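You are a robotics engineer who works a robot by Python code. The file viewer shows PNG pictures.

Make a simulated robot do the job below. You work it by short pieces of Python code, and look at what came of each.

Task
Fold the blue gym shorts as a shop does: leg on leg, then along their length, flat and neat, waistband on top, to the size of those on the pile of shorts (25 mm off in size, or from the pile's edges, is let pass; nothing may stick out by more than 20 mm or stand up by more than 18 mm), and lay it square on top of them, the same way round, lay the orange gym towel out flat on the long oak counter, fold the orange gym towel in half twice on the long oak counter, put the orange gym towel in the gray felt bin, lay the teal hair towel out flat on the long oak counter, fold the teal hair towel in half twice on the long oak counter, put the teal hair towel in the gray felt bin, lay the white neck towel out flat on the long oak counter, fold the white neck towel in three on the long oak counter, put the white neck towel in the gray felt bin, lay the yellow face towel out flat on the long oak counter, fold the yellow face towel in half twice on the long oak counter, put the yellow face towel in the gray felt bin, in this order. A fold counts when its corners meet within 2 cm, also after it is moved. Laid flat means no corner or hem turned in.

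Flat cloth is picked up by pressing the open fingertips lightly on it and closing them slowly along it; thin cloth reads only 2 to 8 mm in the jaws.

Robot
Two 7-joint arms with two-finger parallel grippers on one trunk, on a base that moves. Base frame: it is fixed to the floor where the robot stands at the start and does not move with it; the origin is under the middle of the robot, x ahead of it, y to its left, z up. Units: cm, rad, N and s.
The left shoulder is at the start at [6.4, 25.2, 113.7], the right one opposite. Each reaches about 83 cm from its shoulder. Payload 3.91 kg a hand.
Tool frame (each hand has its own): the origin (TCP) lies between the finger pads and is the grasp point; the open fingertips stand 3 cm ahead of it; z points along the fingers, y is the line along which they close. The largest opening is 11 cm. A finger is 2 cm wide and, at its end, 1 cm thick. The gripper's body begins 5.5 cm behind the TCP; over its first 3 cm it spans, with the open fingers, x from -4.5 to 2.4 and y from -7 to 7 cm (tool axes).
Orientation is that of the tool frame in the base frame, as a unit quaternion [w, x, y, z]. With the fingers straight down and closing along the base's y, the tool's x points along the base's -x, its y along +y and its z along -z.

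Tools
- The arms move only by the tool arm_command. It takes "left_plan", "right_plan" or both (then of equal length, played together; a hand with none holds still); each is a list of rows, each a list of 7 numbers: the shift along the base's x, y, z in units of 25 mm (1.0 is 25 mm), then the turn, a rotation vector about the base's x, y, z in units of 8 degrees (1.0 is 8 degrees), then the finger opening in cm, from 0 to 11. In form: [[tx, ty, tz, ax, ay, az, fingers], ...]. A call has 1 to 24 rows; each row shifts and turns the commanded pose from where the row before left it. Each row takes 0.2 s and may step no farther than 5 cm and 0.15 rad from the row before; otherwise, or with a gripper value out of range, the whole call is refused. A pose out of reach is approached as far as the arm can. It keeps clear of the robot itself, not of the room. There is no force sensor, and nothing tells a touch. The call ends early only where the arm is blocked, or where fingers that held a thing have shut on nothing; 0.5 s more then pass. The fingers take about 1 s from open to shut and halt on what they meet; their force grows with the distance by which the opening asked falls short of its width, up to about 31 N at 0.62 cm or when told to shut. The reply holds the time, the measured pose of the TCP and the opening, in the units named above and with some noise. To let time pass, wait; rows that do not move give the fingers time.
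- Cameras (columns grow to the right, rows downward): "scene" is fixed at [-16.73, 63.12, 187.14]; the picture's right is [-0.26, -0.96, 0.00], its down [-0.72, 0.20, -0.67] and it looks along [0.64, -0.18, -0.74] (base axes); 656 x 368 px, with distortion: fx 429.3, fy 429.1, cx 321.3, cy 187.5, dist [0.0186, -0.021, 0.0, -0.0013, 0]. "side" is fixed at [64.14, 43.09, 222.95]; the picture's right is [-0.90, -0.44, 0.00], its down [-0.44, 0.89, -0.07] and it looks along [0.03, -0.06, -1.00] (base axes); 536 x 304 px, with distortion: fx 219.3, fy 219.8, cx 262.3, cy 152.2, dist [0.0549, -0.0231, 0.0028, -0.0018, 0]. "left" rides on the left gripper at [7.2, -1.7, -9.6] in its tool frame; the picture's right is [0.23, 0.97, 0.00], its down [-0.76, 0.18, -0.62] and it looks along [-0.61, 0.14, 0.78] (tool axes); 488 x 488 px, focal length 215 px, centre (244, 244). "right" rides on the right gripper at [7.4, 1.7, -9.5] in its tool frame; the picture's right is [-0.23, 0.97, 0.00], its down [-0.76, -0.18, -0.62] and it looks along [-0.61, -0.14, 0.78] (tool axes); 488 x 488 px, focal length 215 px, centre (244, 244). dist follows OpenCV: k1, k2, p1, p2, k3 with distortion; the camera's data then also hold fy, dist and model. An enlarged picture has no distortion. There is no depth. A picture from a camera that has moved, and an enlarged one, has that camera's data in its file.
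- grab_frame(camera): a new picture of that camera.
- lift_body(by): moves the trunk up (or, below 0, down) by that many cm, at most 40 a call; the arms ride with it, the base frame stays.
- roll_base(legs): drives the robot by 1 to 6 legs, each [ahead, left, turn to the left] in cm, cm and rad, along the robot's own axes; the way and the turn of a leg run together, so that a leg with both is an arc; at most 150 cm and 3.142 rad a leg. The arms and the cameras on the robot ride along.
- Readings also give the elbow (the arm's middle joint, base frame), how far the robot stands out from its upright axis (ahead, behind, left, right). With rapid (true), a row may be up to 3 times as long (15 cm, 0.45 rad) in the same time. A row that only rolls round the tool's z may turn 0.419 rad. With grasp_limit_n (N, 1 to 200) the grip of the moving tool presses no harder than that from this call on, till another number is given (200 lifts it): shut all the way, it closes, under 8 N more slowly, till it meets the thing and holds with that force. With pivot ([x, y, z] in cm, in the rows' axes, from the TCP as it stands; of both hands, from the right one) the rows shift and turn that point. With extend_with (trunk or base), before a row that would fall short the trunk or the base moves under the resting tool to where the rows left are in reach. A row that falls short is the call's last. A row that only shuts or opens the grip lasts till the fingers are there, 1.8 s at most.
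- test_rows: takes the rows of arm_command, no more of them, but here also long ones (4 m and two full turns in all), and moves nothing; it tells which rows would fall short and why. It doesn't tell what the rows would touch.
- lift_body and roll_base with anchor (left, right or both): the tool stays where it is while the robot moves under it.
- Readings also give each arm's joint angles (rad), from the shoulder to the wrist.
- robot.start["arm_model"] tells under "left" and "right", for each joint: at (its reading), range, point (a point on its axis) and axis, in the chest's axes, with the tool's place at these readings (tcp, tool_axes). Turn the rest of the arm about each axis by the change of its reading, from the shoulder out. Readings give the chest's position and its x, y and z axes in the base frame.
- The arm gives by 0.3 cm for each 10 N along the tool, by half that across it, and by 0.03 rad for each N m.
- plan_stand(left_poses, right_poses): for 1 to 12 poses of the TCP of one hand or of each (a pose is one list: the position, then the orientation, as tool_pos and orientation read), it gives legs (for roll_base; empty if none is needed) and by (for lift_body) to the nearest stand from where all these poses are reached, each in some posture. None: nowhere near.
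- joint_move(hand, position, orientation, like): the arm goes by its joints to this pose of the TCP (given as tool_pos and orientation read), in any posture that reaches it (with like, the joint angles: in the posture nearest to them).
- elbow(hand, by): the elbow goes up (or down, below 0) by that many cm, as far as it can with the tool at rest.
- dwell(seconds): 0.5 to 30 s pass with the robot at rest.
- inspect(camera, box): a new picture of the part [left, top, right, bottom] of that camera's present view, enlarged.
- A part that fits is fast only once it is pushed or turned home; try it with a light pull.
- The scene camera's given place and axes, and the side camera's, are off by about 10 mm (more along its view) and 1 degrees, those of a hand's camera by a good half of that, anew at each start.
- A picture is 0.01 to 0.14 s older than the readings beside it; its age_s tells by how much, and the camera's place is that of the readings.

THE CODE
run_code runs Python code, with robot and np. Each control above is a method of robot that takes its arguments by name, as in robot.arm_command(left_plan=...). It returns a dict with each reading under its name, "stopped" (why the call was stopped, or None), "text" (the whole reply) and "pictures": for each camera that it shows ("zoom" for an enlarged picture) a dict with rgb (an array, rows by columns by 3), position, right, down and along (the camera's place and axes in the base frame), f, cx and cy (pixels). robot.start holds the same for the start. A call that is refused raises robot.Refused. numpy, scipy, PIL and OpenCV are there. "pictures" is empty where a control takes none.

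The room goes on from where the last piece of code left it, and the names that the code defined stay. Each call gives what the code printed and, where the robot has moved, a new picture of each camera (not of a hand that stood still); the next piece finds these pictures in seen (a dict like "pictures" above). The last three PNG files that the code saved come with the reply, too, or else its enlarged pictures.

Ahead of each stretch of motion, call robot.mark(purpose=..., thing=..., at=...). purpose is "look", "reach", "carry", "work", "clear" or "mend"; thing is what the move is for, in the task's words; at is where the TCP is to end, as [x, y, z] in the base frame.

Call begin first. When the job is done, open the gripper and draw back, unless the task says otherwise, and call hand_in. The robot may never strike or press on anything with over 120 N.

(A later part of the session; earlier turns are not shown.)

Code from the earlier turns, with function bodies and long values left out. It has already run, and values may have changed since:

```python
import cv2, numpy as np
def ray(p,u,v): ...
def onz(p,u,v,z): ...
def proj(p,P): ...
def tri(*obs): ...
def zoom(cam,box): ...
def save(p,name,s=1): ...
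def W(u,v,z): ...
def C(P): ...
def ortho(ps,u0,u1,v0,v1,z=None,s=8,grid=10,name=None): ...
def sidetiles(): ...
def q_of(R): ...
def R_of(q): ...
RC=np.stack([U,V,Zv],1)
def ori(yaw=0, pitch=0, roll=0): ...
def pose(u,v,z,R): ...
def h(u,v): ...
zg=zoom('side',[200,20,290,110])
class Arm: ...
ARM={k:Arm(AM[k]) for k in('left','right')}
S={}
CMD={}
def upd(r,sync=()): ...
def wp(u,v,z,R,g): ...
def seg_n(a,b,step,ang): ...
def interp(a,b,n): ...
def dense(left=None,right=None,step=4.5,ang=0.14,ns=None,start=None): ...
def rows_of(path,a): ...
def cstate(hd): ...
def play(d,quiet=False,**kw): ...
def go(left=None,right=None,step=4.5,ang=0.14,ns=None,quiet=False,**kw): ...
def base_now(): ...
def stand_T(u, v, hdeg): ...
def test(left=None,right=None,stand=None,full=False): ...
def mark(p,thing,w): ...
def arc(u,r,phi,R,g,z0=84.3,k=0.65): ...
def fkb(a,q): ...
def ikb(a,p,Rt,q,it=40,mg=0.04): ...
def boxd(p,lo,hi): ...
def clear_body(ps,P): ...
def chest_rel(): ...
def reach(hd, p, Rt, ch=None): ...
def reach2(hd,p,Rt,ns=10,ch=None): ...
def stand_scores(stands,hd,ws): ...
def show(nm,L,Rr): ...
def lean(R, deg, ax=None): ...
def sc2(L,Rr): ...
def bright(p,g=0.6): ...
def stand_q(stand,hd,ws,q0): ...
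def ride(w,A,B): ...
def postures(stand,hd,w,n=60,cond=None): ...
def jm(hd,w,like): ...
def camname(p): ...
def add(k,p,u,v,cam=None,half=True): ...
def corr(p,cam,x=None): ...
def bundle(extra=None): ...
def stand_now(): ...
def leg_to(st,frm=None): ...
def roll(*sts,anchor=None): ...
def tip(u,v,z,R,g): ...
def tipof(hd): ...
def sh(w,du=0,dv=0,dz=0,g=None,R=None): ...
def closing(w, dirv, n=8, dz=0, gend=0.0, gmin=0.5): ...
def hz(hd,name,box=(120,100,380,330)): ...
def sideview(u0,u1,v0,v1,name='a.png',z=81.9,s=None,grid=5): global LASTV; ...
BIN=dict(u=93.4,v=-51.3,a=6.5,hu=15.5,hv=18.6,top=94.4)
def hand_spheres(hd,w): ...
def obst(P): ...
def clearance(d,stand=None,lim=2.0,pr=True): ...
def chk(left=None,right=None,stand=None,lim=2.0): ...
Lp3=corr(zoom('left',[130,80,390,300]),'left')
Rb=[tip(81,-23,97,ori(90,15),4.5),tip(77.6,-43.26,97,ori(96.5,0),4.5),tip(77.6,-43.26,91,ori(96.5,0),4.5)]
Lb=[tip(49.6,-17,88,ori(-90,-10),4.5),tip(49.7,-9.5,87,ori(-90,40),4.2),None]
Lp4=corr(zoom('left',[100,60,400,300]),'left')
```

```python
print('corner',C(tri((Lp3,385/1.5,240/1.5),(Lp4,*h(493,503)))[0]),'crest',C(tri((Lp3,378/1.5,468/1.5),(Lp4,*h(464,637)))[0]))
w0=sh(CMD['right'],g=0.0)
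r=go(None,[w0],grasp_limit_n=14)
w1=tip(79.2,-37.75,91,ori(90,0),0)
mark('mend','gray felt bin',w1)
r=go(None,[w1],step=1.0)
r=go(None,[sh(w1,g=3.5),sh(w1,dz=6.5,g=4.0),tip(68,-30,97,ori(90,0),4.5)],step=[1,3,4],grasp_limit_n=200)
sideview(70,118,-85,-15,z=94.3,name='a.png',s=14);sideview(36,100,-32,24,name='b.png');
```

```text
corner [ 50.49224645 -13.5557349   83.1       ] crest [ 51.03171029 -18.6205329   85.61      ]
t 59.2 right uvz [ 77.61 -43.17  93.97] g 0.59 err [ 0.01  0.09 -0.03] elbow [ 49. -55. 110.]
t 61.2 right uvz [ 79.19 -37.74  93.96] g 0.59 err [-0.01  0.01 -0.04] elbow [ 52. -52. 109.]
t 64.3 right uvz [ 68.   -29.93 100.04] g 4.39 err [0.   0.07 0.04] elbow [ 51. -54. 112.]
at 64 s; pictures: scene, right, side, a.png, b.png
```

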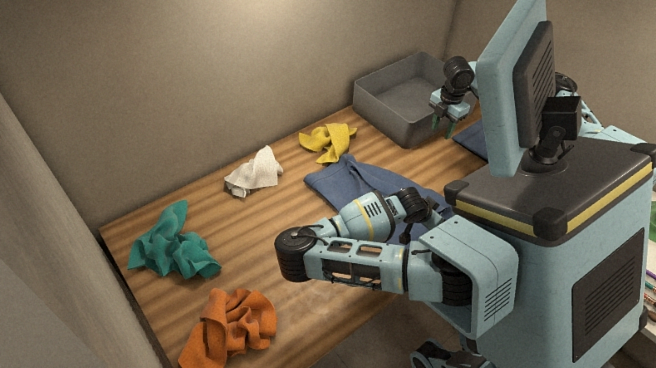

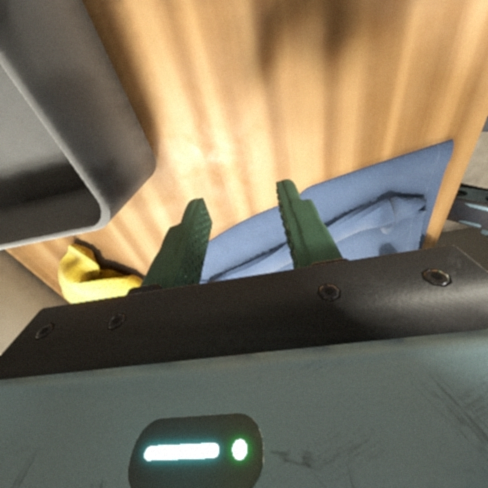

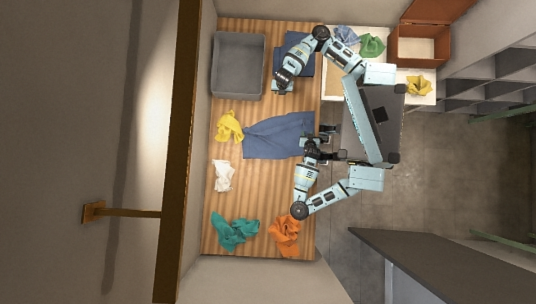

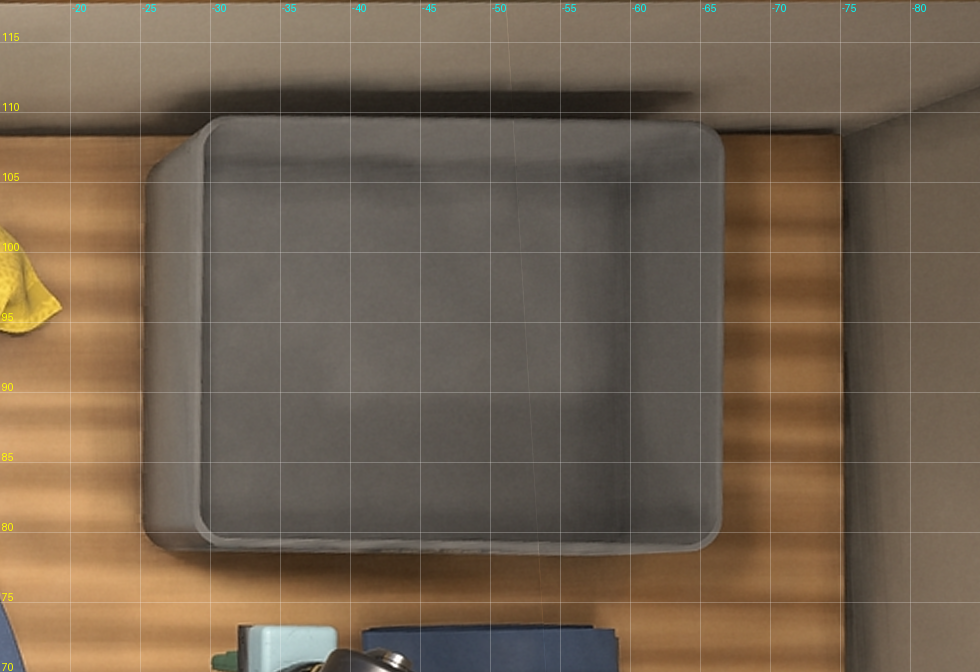

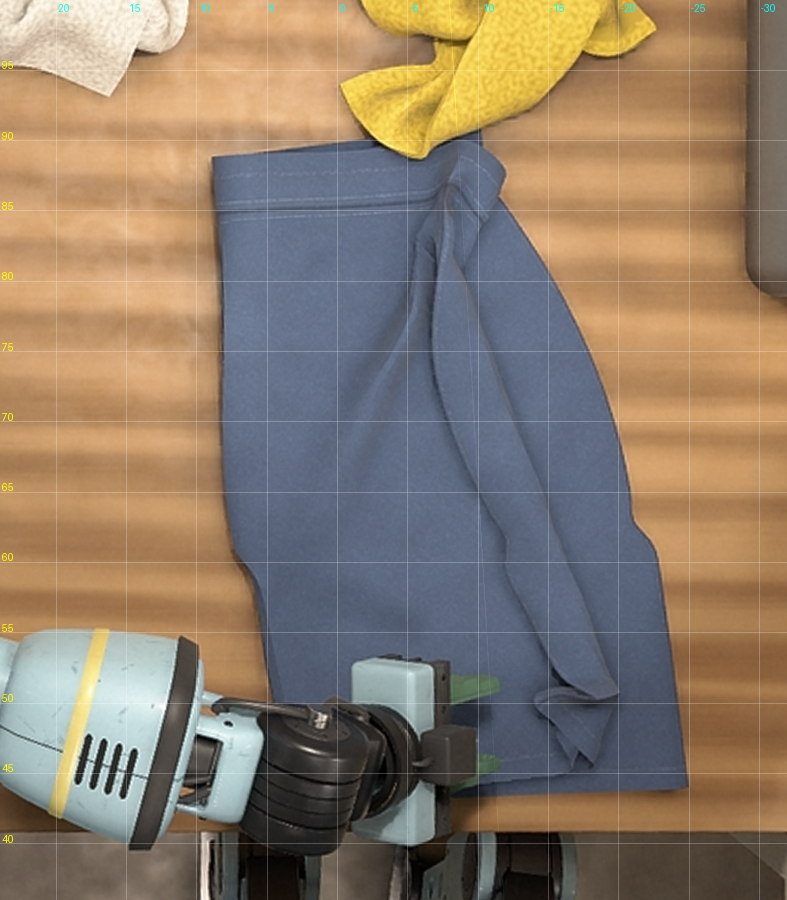

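```python
BIN.update(u=94.2,v=-47.9,a=-0.6)
B4=(15,-9,-20)
Lc=tip(49.9,-15.3,82.55,ori(-90,42),4.0)
Lpath=[tip(49.9,-12,83.2,ori(-90,42),4.0),Lc,tip(48.5,-17,87,ori(-100,15),0),tip(45.3,-21.5,86,ori(-112,-10),0),tip(44.2,-23.7,83.3,ori(-120,-30),0)]
print(test([CMD['left']]+Lpath,None,B4));clearance(dense(Lpath),B4)
mark('mend','blue gym shorts',Lc)
r=roll(B4,anchor='left')
r=go(Lpath[:2],None,step=[2,1.2])
hz('left','b.png',(130,100,370,300));sideview(38,66,-30,0,name='a.png');
```

```text
left hand would fall short: row 1 (row 1: joint 4 at its end (1 is at the shoulder); short by 8.3 cm and 0.227 rad; another posture of the arm reaches the last pose; with
t 65.6 None stand (np.float64(18.98), np.float64(-8.34), np.float64(-7.67)) chest [ 23.4  -8.8 114.4]
left uvz [49.76 -7.51 89.85] g 4.22 err [0. 0. 0.] elbow [ 55.  35. 106.]
right uvz [ 65.47 -33.13 100.03] g 4.39 err [0. 0. 0.] elbow [ 47. -57. 112.]
t 67.2 left uvz [ 49.81 -13.3   85.38] g 3.92 err [-0.09 -0.01  0.03] elbow [ 56.  30. 101.]
at 67 s; pictures: scene, right, left, side, b.png, a.png
```

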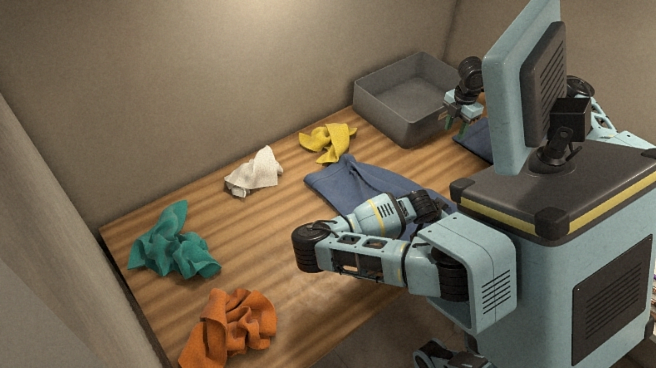

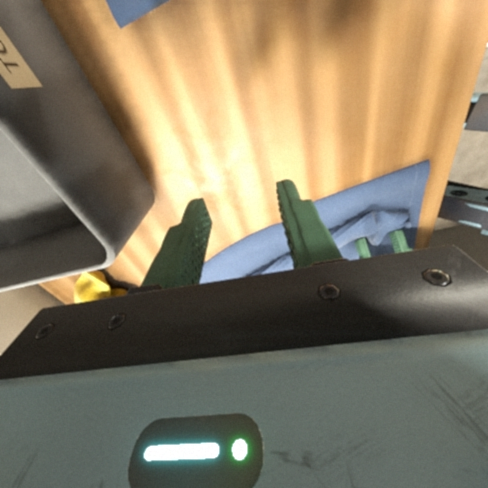

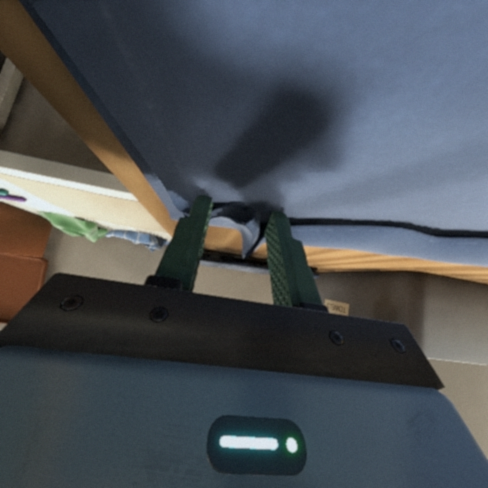

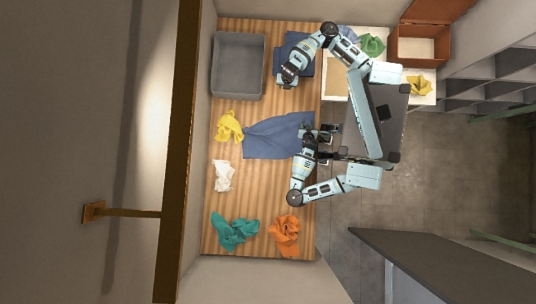

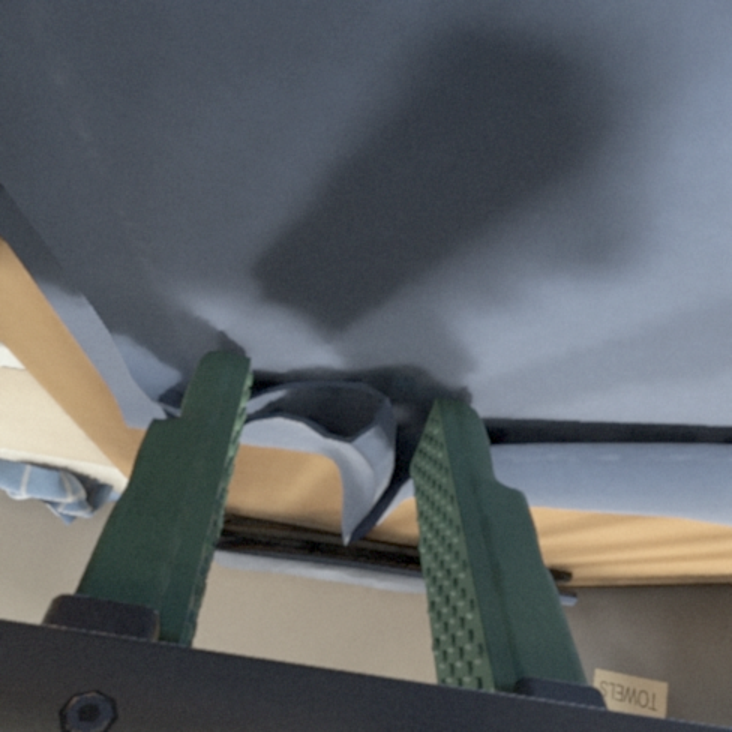

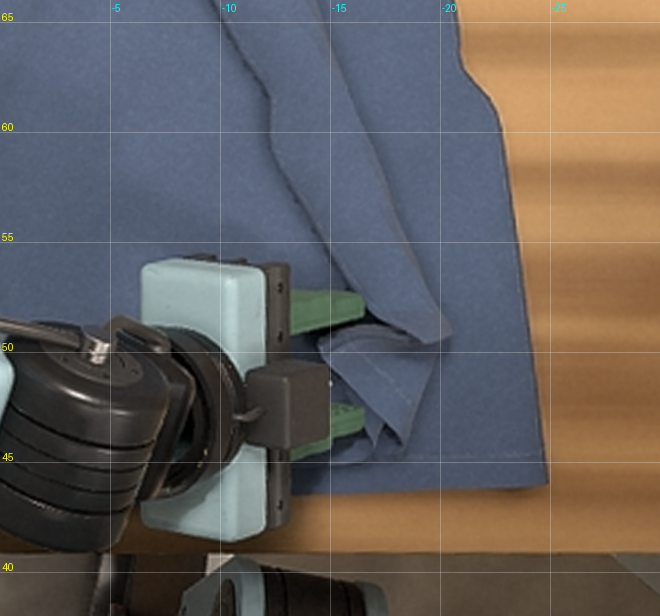

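```python
w1=tip(50.3,-15.8,82.7,ori(-90,42),0)
r=go([w1],None,ns=[5])
r=go([tip(49,-16.5,86.5,ori(-95,15),0)],None,step=1.5)
hz('left','b.png',(130,80,370,280));sideview(38,66,-30,0,name='a.png');hz('right','c.png',(250,100,488,280));
for st_ in [None,(15,-9,-20)]:
    print(test([tip(45.3,-21.5,86,ori(-112,-10),0),tip(44.2,-23.7,83.3,ori(-120,-30),0)],None,st_))
```

```text
t 68.5 left uvz [ 50.32 -13.79  85.44] g 0.25 err [ 0.02  0.01 -0.06] elbow [ 56.  29. 101.]
t 69.8 left uvz [ 49.03 -15.73  89.64] g 0.25 err [-0.04 -0.    0.02] elbow [ 62.  18. 109.]
left hand would fall short: row 2 (row 2: the arm would meet the robot's body; short by 3.6 cm and 0.297 rad; no clear posture reaches the last pose from here; it does wi
every row is in reach
at 70 s; pictures: scene, left, side, b.png, a.png, c.png
```

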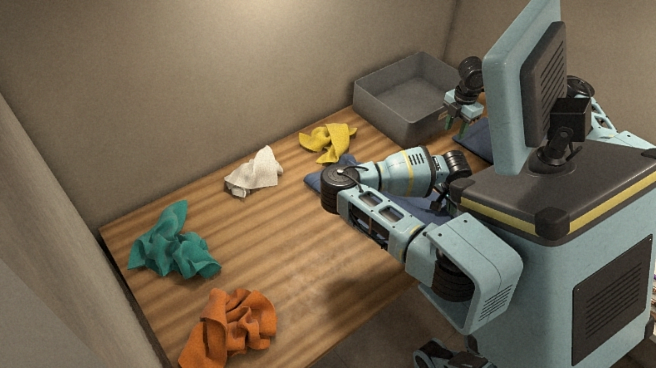

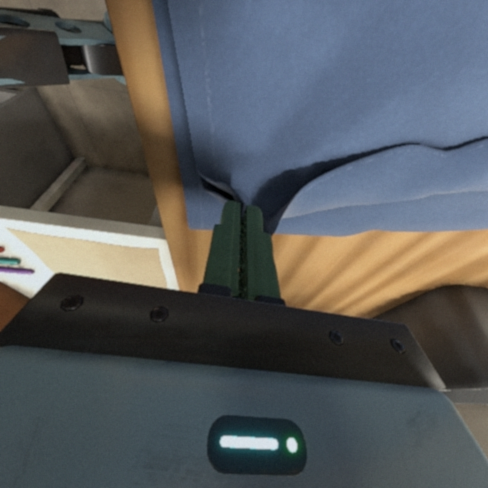

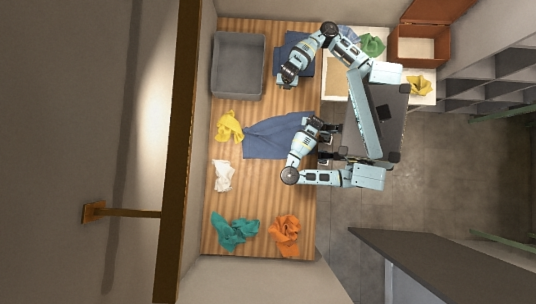

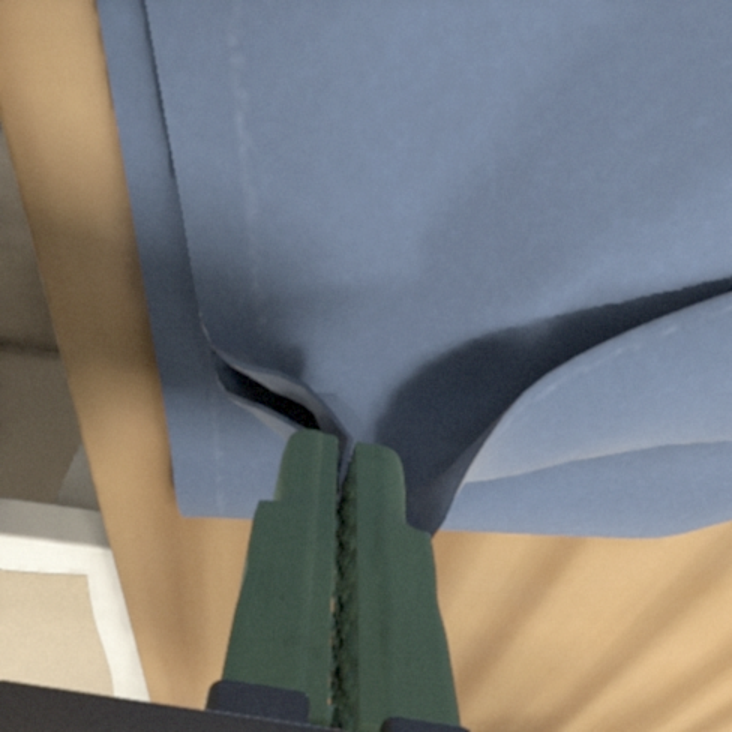

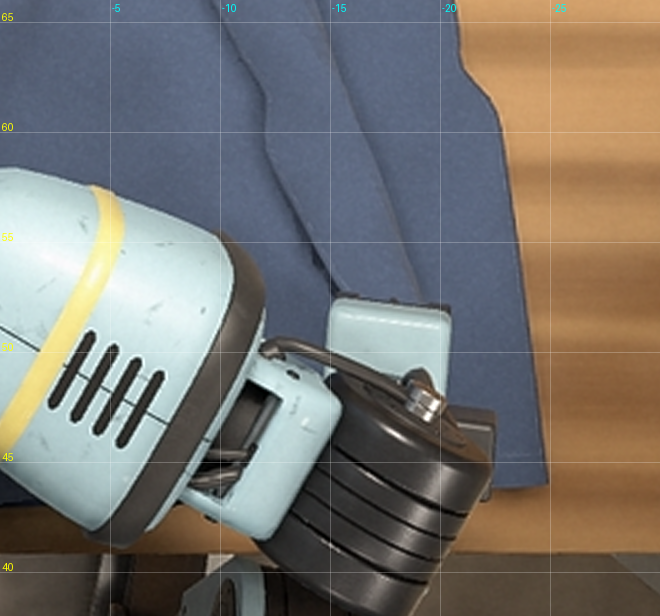

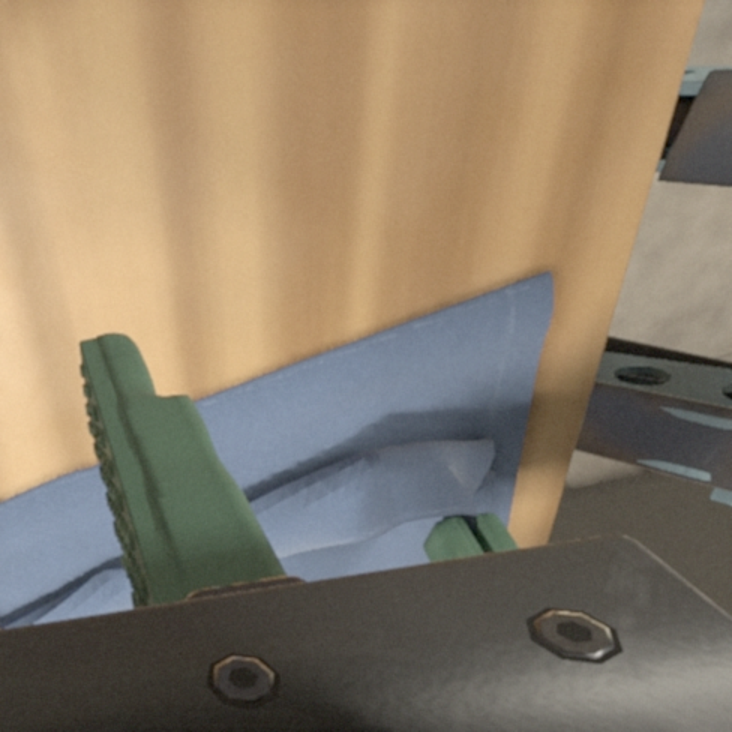

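```python
mark('mend','blue gym shorts',tip(44.6,-23.6,83.3,ori(-120,-30),0))
r=roll((15,-9,-20),anchor='left')
P_=[tip(46.5,-20,86.5,ori(-108,-10),0),tip(45.2,-22.6,84.5,ori(-118,-28),0)]
if chk(P_): r=go(P_,None,step=1.2,ang=0.1)
hz('left','b.png',(60,40,440,300));sideview(36,100,-32,24,name='a.png');
```

```text
t 72.3 None stand (np.float64(15.0), np.float64(-8.79), np.float64(-20.16)) chest [ 19.1 -10.5 114.3]
left uvz [ 49.02 -15.72  89.63] g 0.25 err [0. 0. 0.] elbow [ 62.  17. 109.]
right uvz [ 55.03 -43.24 100.05] g 4.39 err [0. 0. 0.] elbow [ 32. -62. 112.]
t 74.7 left uvz [ 44.46 -23.86  87.54] g 0.25 err [-0.08 -0.02 -0.01] elbow [ 56.  -7. 114.]
at 75 s; pictures: scene, right, left, side, b.png, a.png
```

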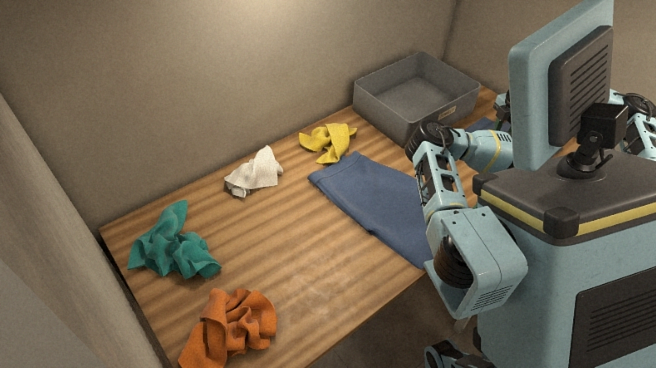

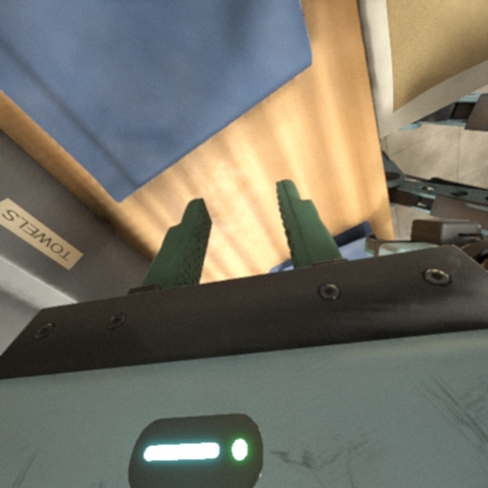

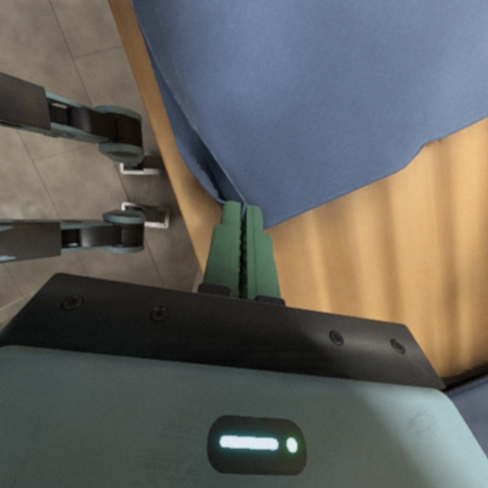

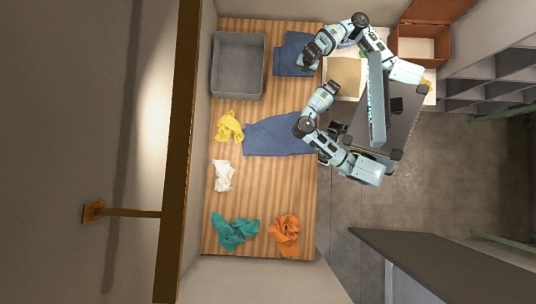

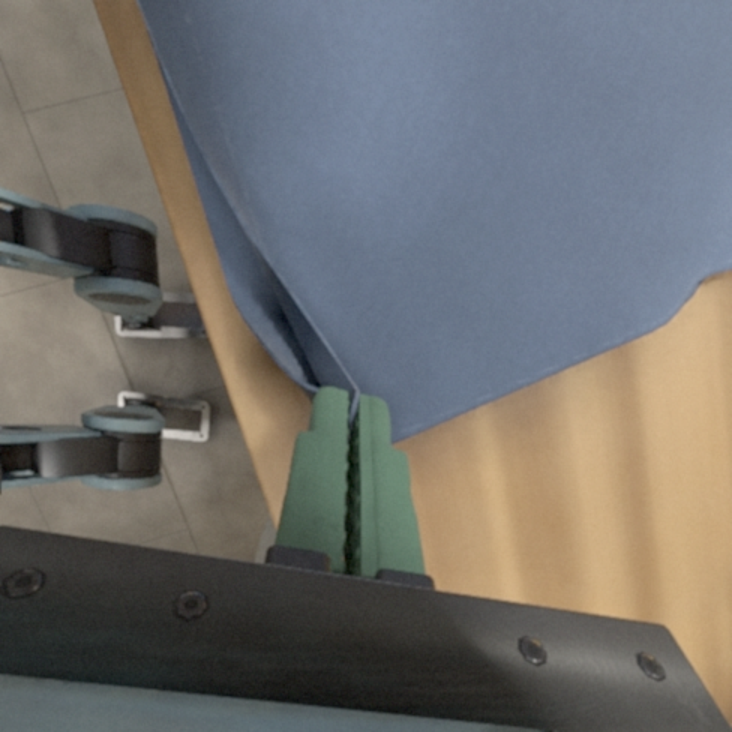

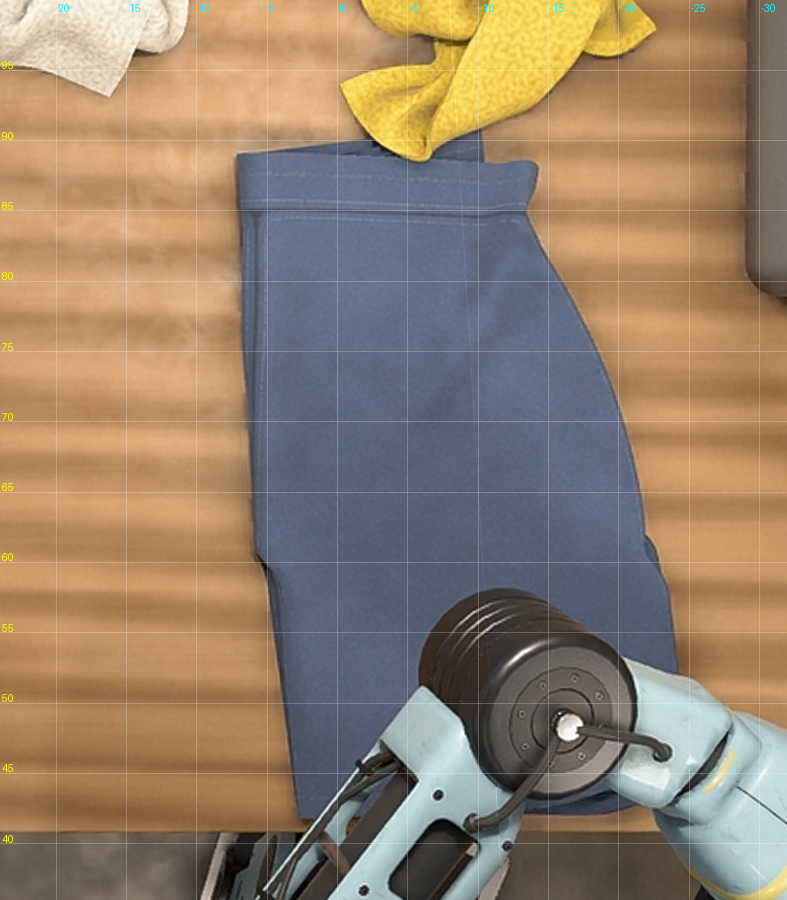

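```python
w1=tip(46.0,-22.9,83.4,ori(-118,-30),0)
P_=[w1,sh(w1,du=-0.6,g=3.5),tip(45,-24,87,ori(-112,-22),3.5),tip(62,-14,93,ori(-70,0),4),tip(84,-11,90,ori(-20,25),4)]
mark('clear','blue gym shorts',P_[-1])
if chk(P_): r=go(P_,None,step=[1,1,2.5,4.5,4.5],ns=[0,3,0,0,0])
hz('left','b.png',(60,40,440,300));sideview(36,100,-32,24,name='a.png');save(zoom('scene',[290,130,470,280]),'c.png',2)
```

```text
t 79.3 left uvz [ 82.78 -10.57  93.02] g 3.84 err [-0.03 -0.01 -0.06] elbow [ 62.  20. 114.]
at 79 s; pictures: scene, left, side, b.png, a.png, c.png
```

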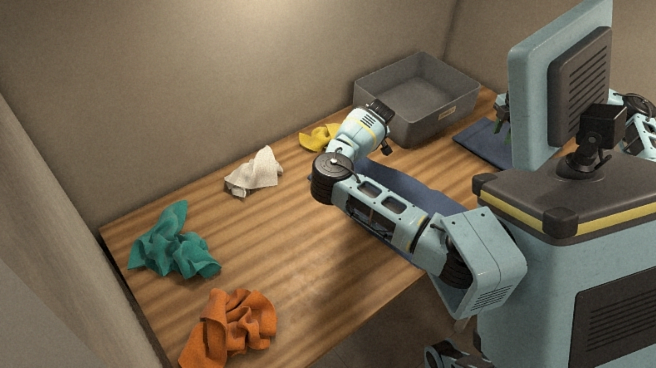

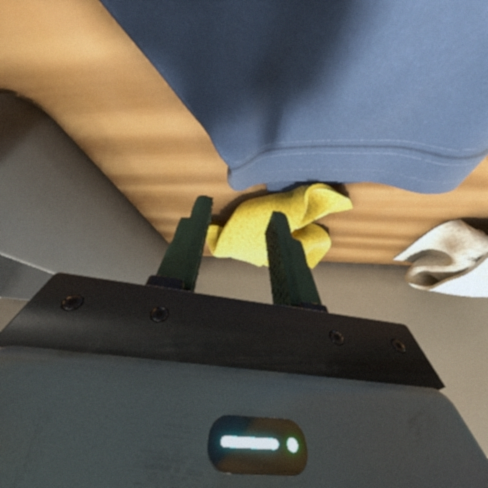

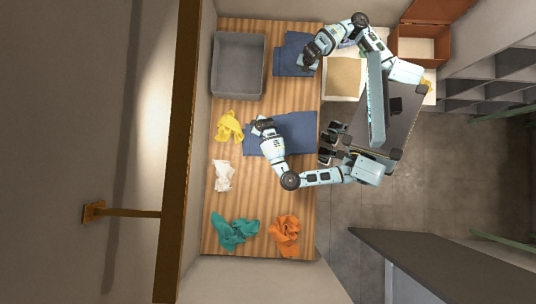

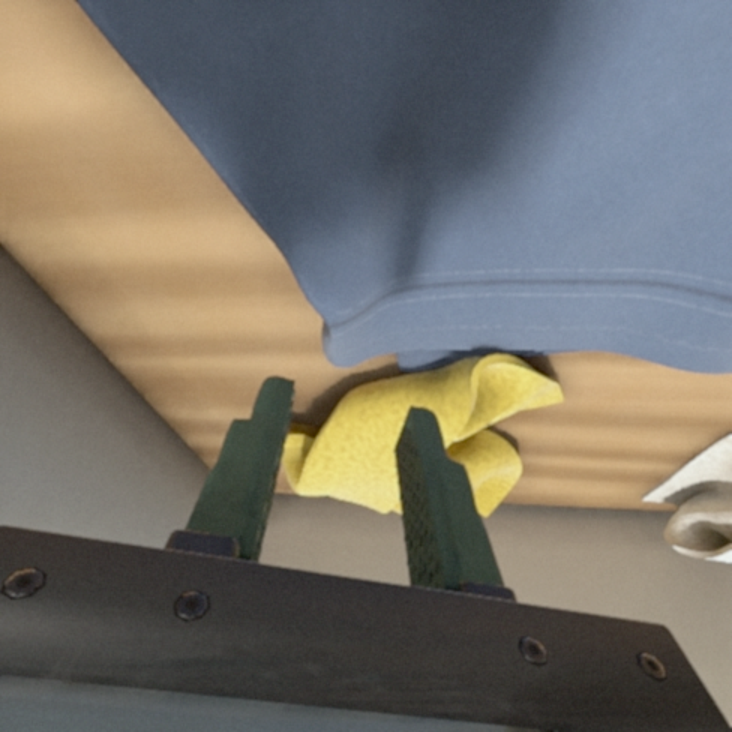

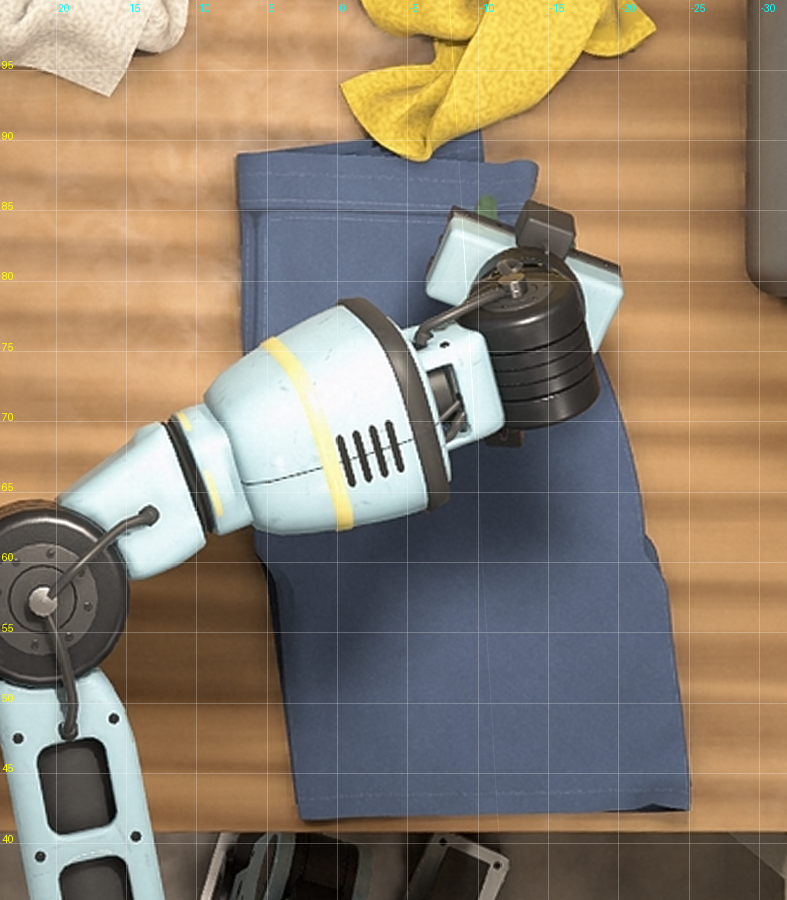

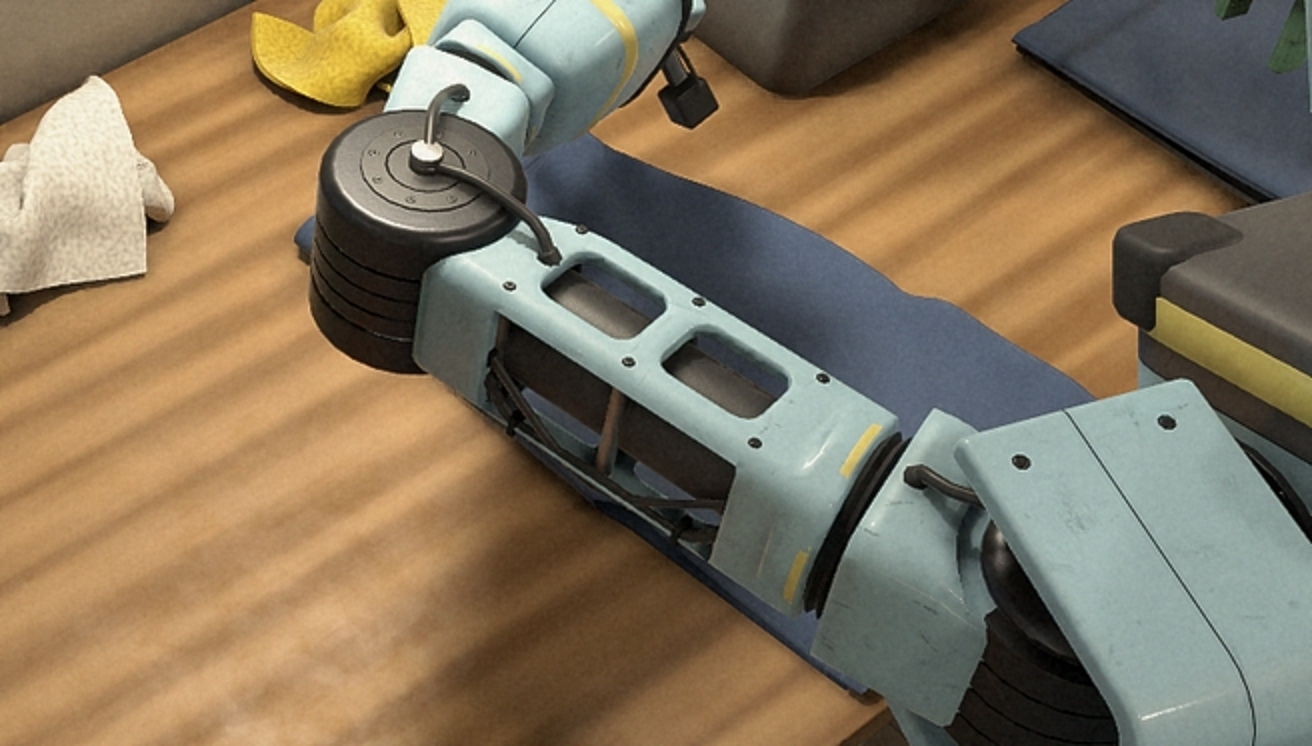

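```python
Lp5=corr(zoom('left',[190,130,330,230]),'left');save(bright(Lp5,.7),'b.png',2)
zq=corr(zoom('side',[300,100,330,125]),'side');save(bright(zq,.7),'c.png',2)
zw=corr(zoom('side',[232,112,268,142]),'side');save(bright(zw,.7),'a.png',2)
```

```text
at 79 s; pictures: b.png, c.png, a.png
```

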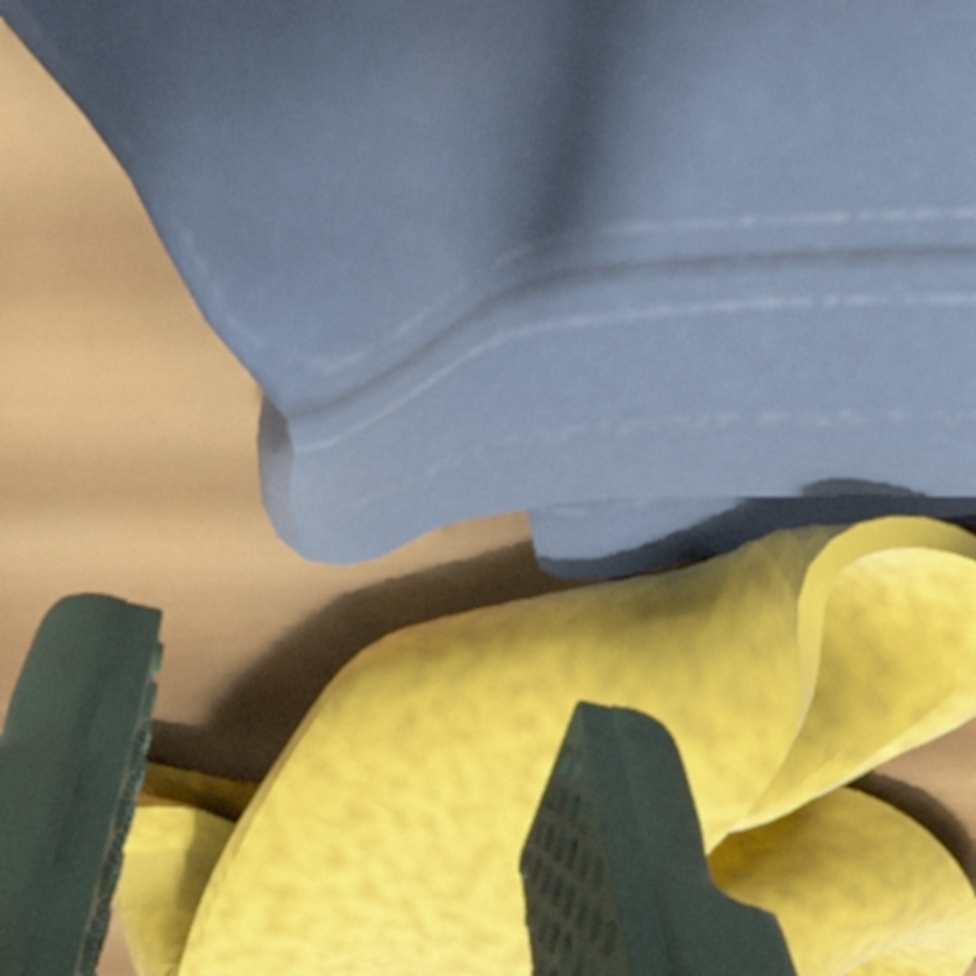

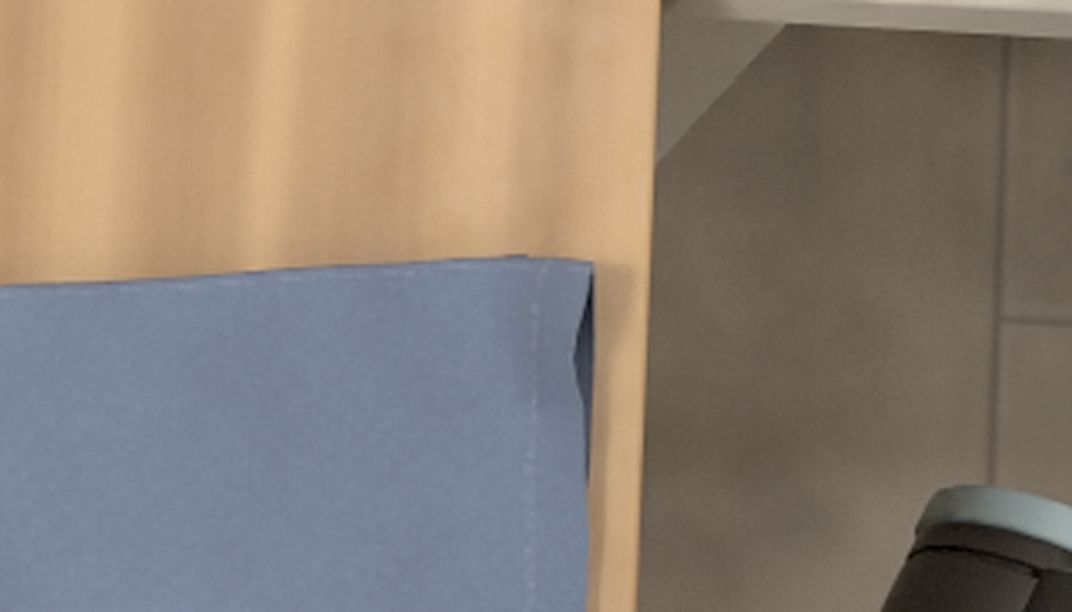

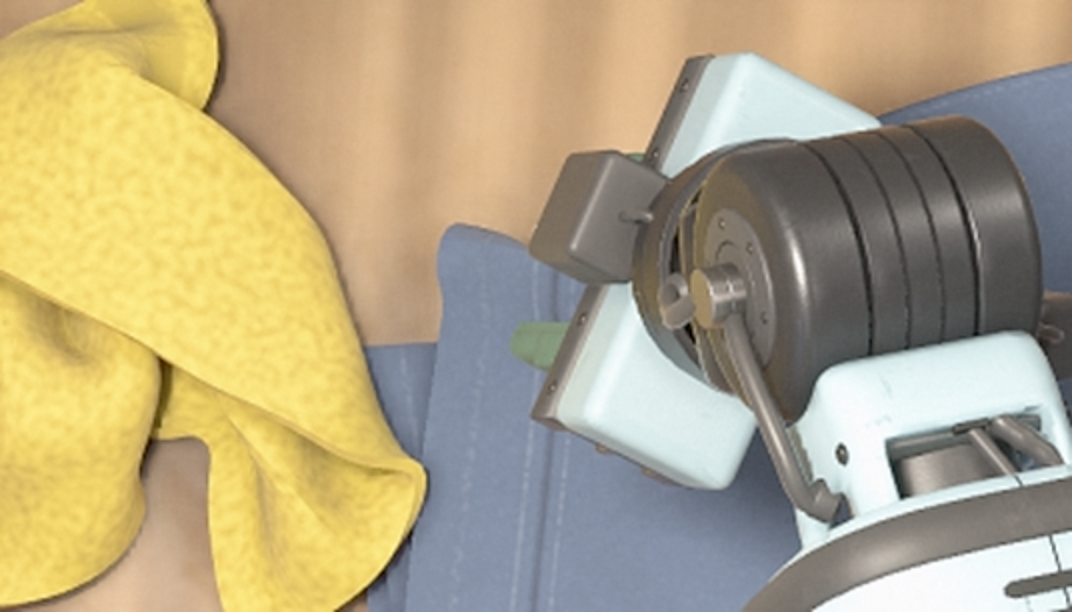

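```python
print(C(tri((Lp5,*h(290,415)),(zw,*h(535,250)))[0]))
g0=tip(83.4,-12.5,82.2,ori(-10,8),4.8)
P_=[sh(g0,dz=2.5),g0]
mark('mend','blue gym shorts',g0)
if chk(P_):
    r=go(P_,None,step=[2.5,1])
    hz('left','b.png',(130,100,370,300))
    yv=CMD['left'][1][:,1]
    r=play({'left':closing(g0,yv,n=6)})
    hz('left','c.png',(130,100,370,300))
```

```text
[ 85.32196255 -12.96677314  84.59      ]
t 81.0 left uvz [ 82.91 -12.55  85.28] g 4.84 err [-0.08 -0.12 -0.01] elbow [ 63.  12. 110.]
t 82.8 left uvz [ 83.31 -10.41  85.34] g 0.32 err [-0.06 -0.1   0.05] elbow [ 63.  14. 110.]
at 83 s; pictures: scene, left, side, b.png, c.png
```

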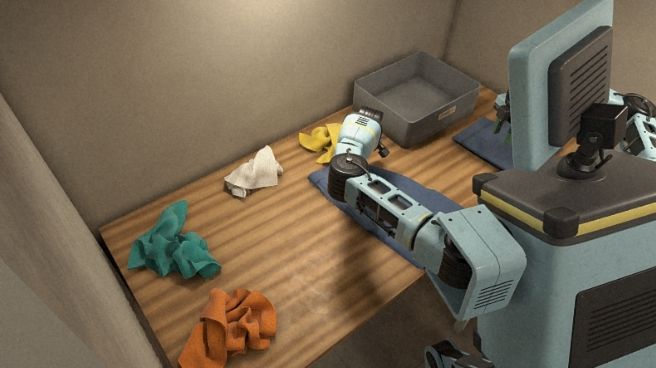

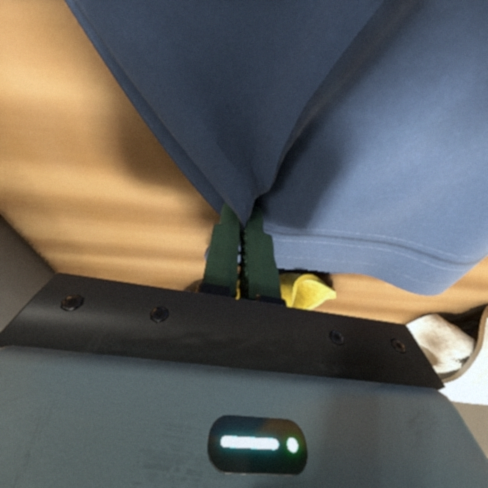

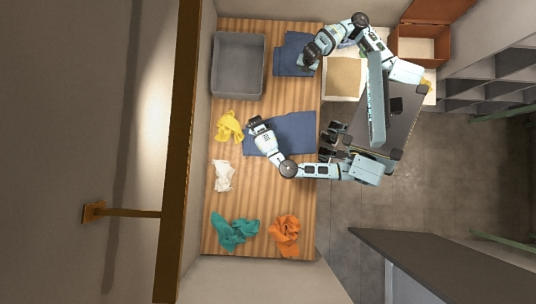

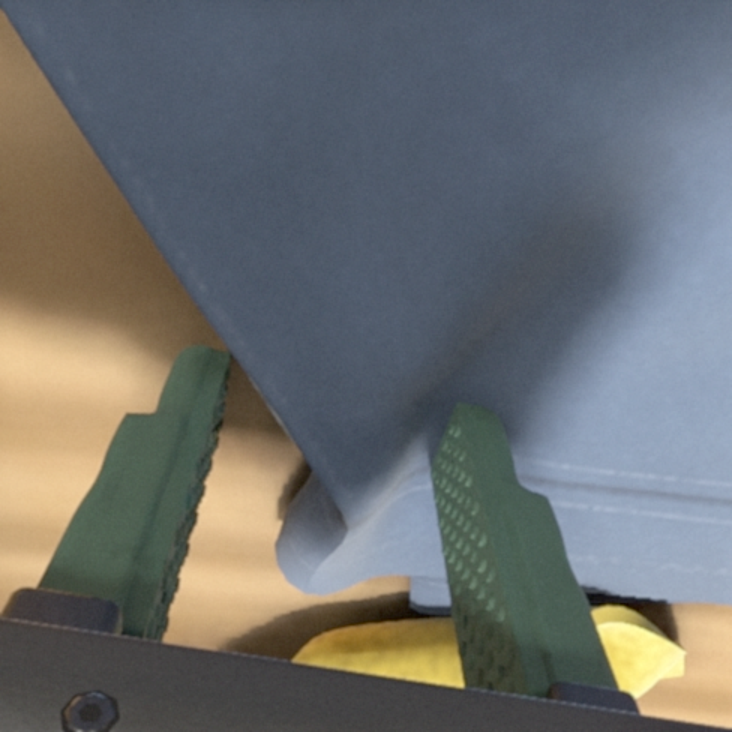

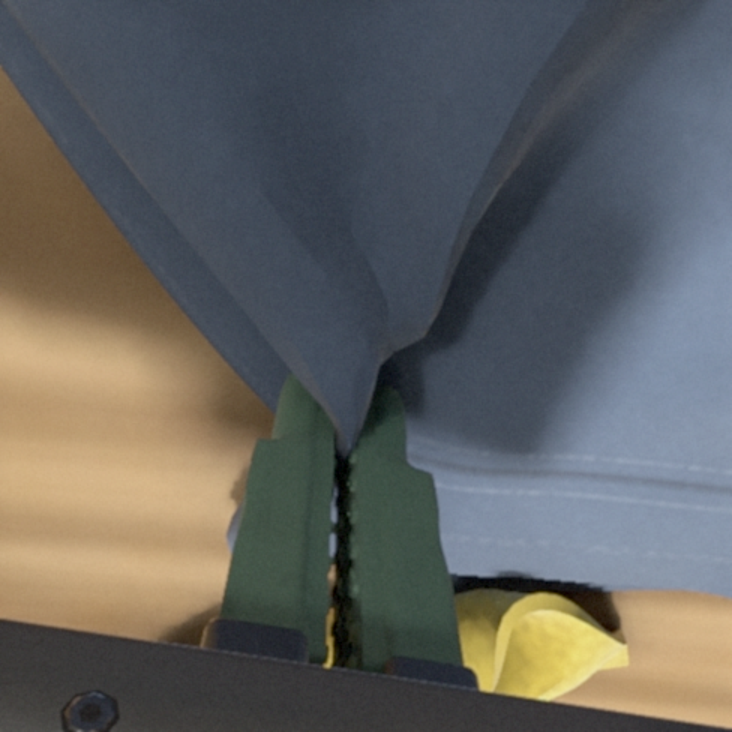

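```python
P_=[tip(84.6,-9.8,85.5,ori(-10,8),0),tip(86.0,-8.0,85.0,ori(-10,8),0)]
if chk(P_): r=go(P_,None,step=1.0)
sideview(36,100,-32,24,name='a.png');hz('left','b.png',(0,0,488,330));hz('right','c.png',(230,150,420,290));
```

```text
t 84.6 left uvz [85.51 -7.99 88.07] g 0.32 err [-0.08 -0.06 -0.02] elbow [ 63.  15. 111.]
at 85 s; pictures: scene, left, side, a.png, b.png, c.png
```

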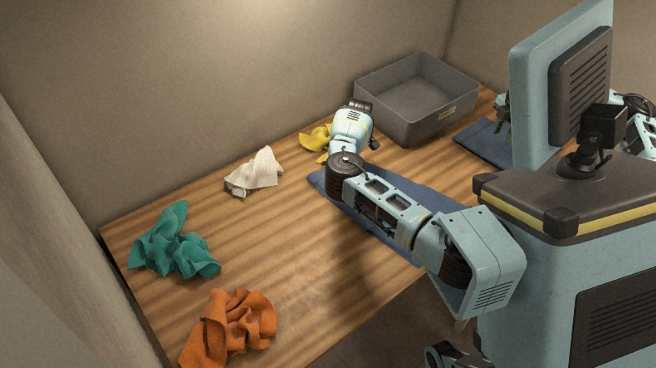

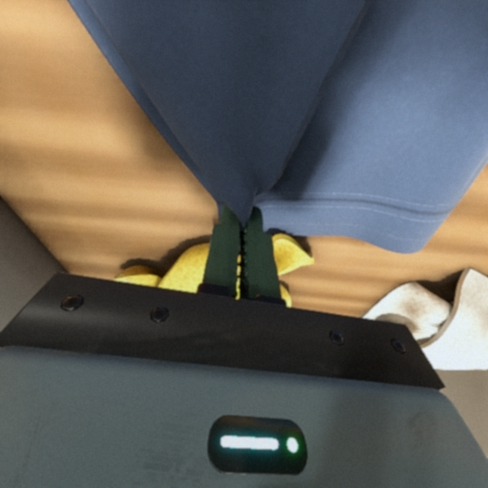

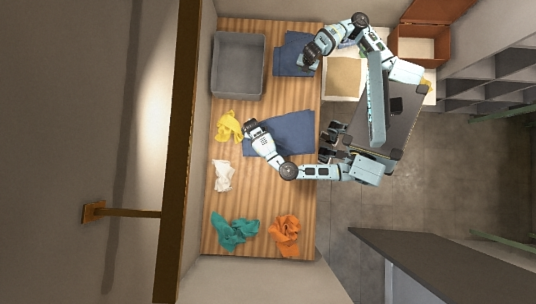

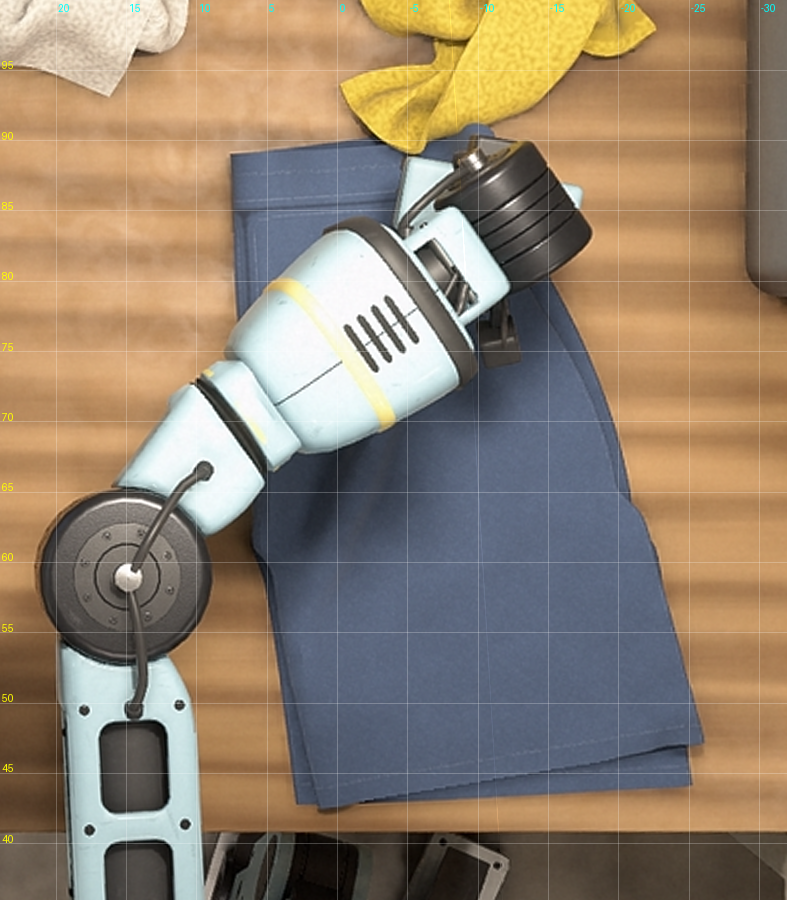

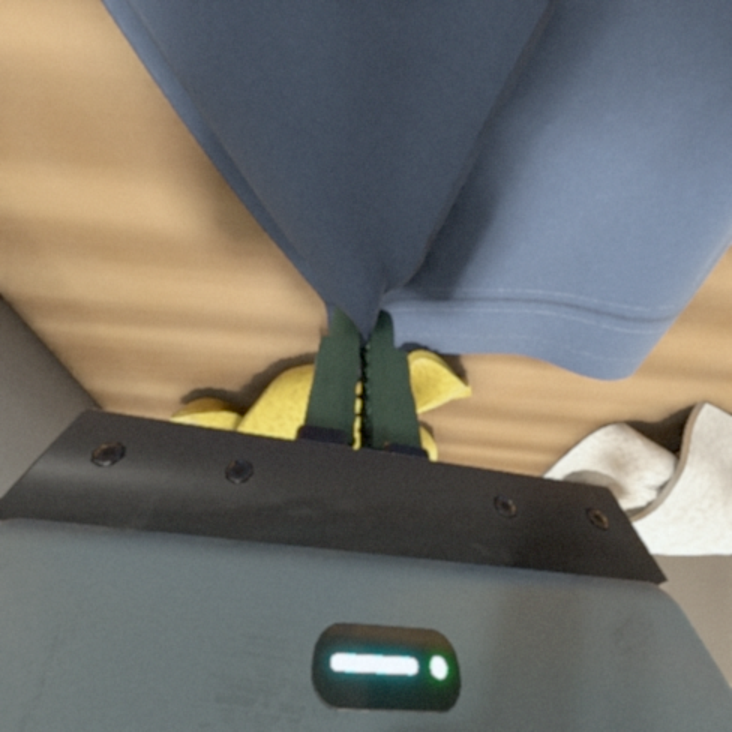

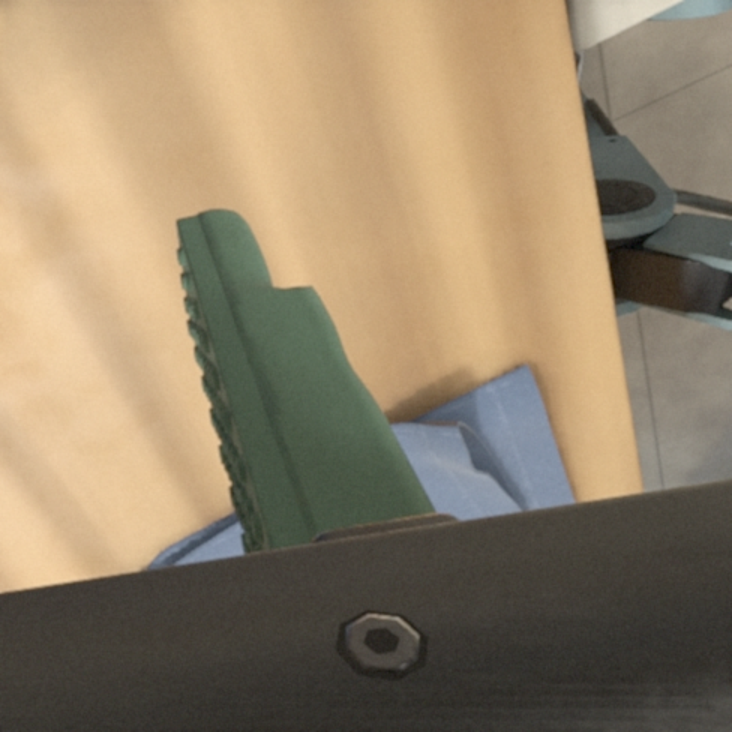

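```python
P_=[tip(84.6,-8.3,83.4,ori(-10,8),0),tip(83.2,-8.6,83.0,ori(-10,8),0)]
if chk(P_): r=go(P_,None,step=0.8)
sideview(36,100,-32,24,name='a.png');hz('left','b.png',(0,0,488,330));
```

```text
t 86.4 left uvz [82.67 -8.65 86.08] g 0.32 err [-0.12 -0.12 -0.01] elbow [ 62.  16. 110.]
at 86 s; pictures: scene, left, side, a.png, b.png
```

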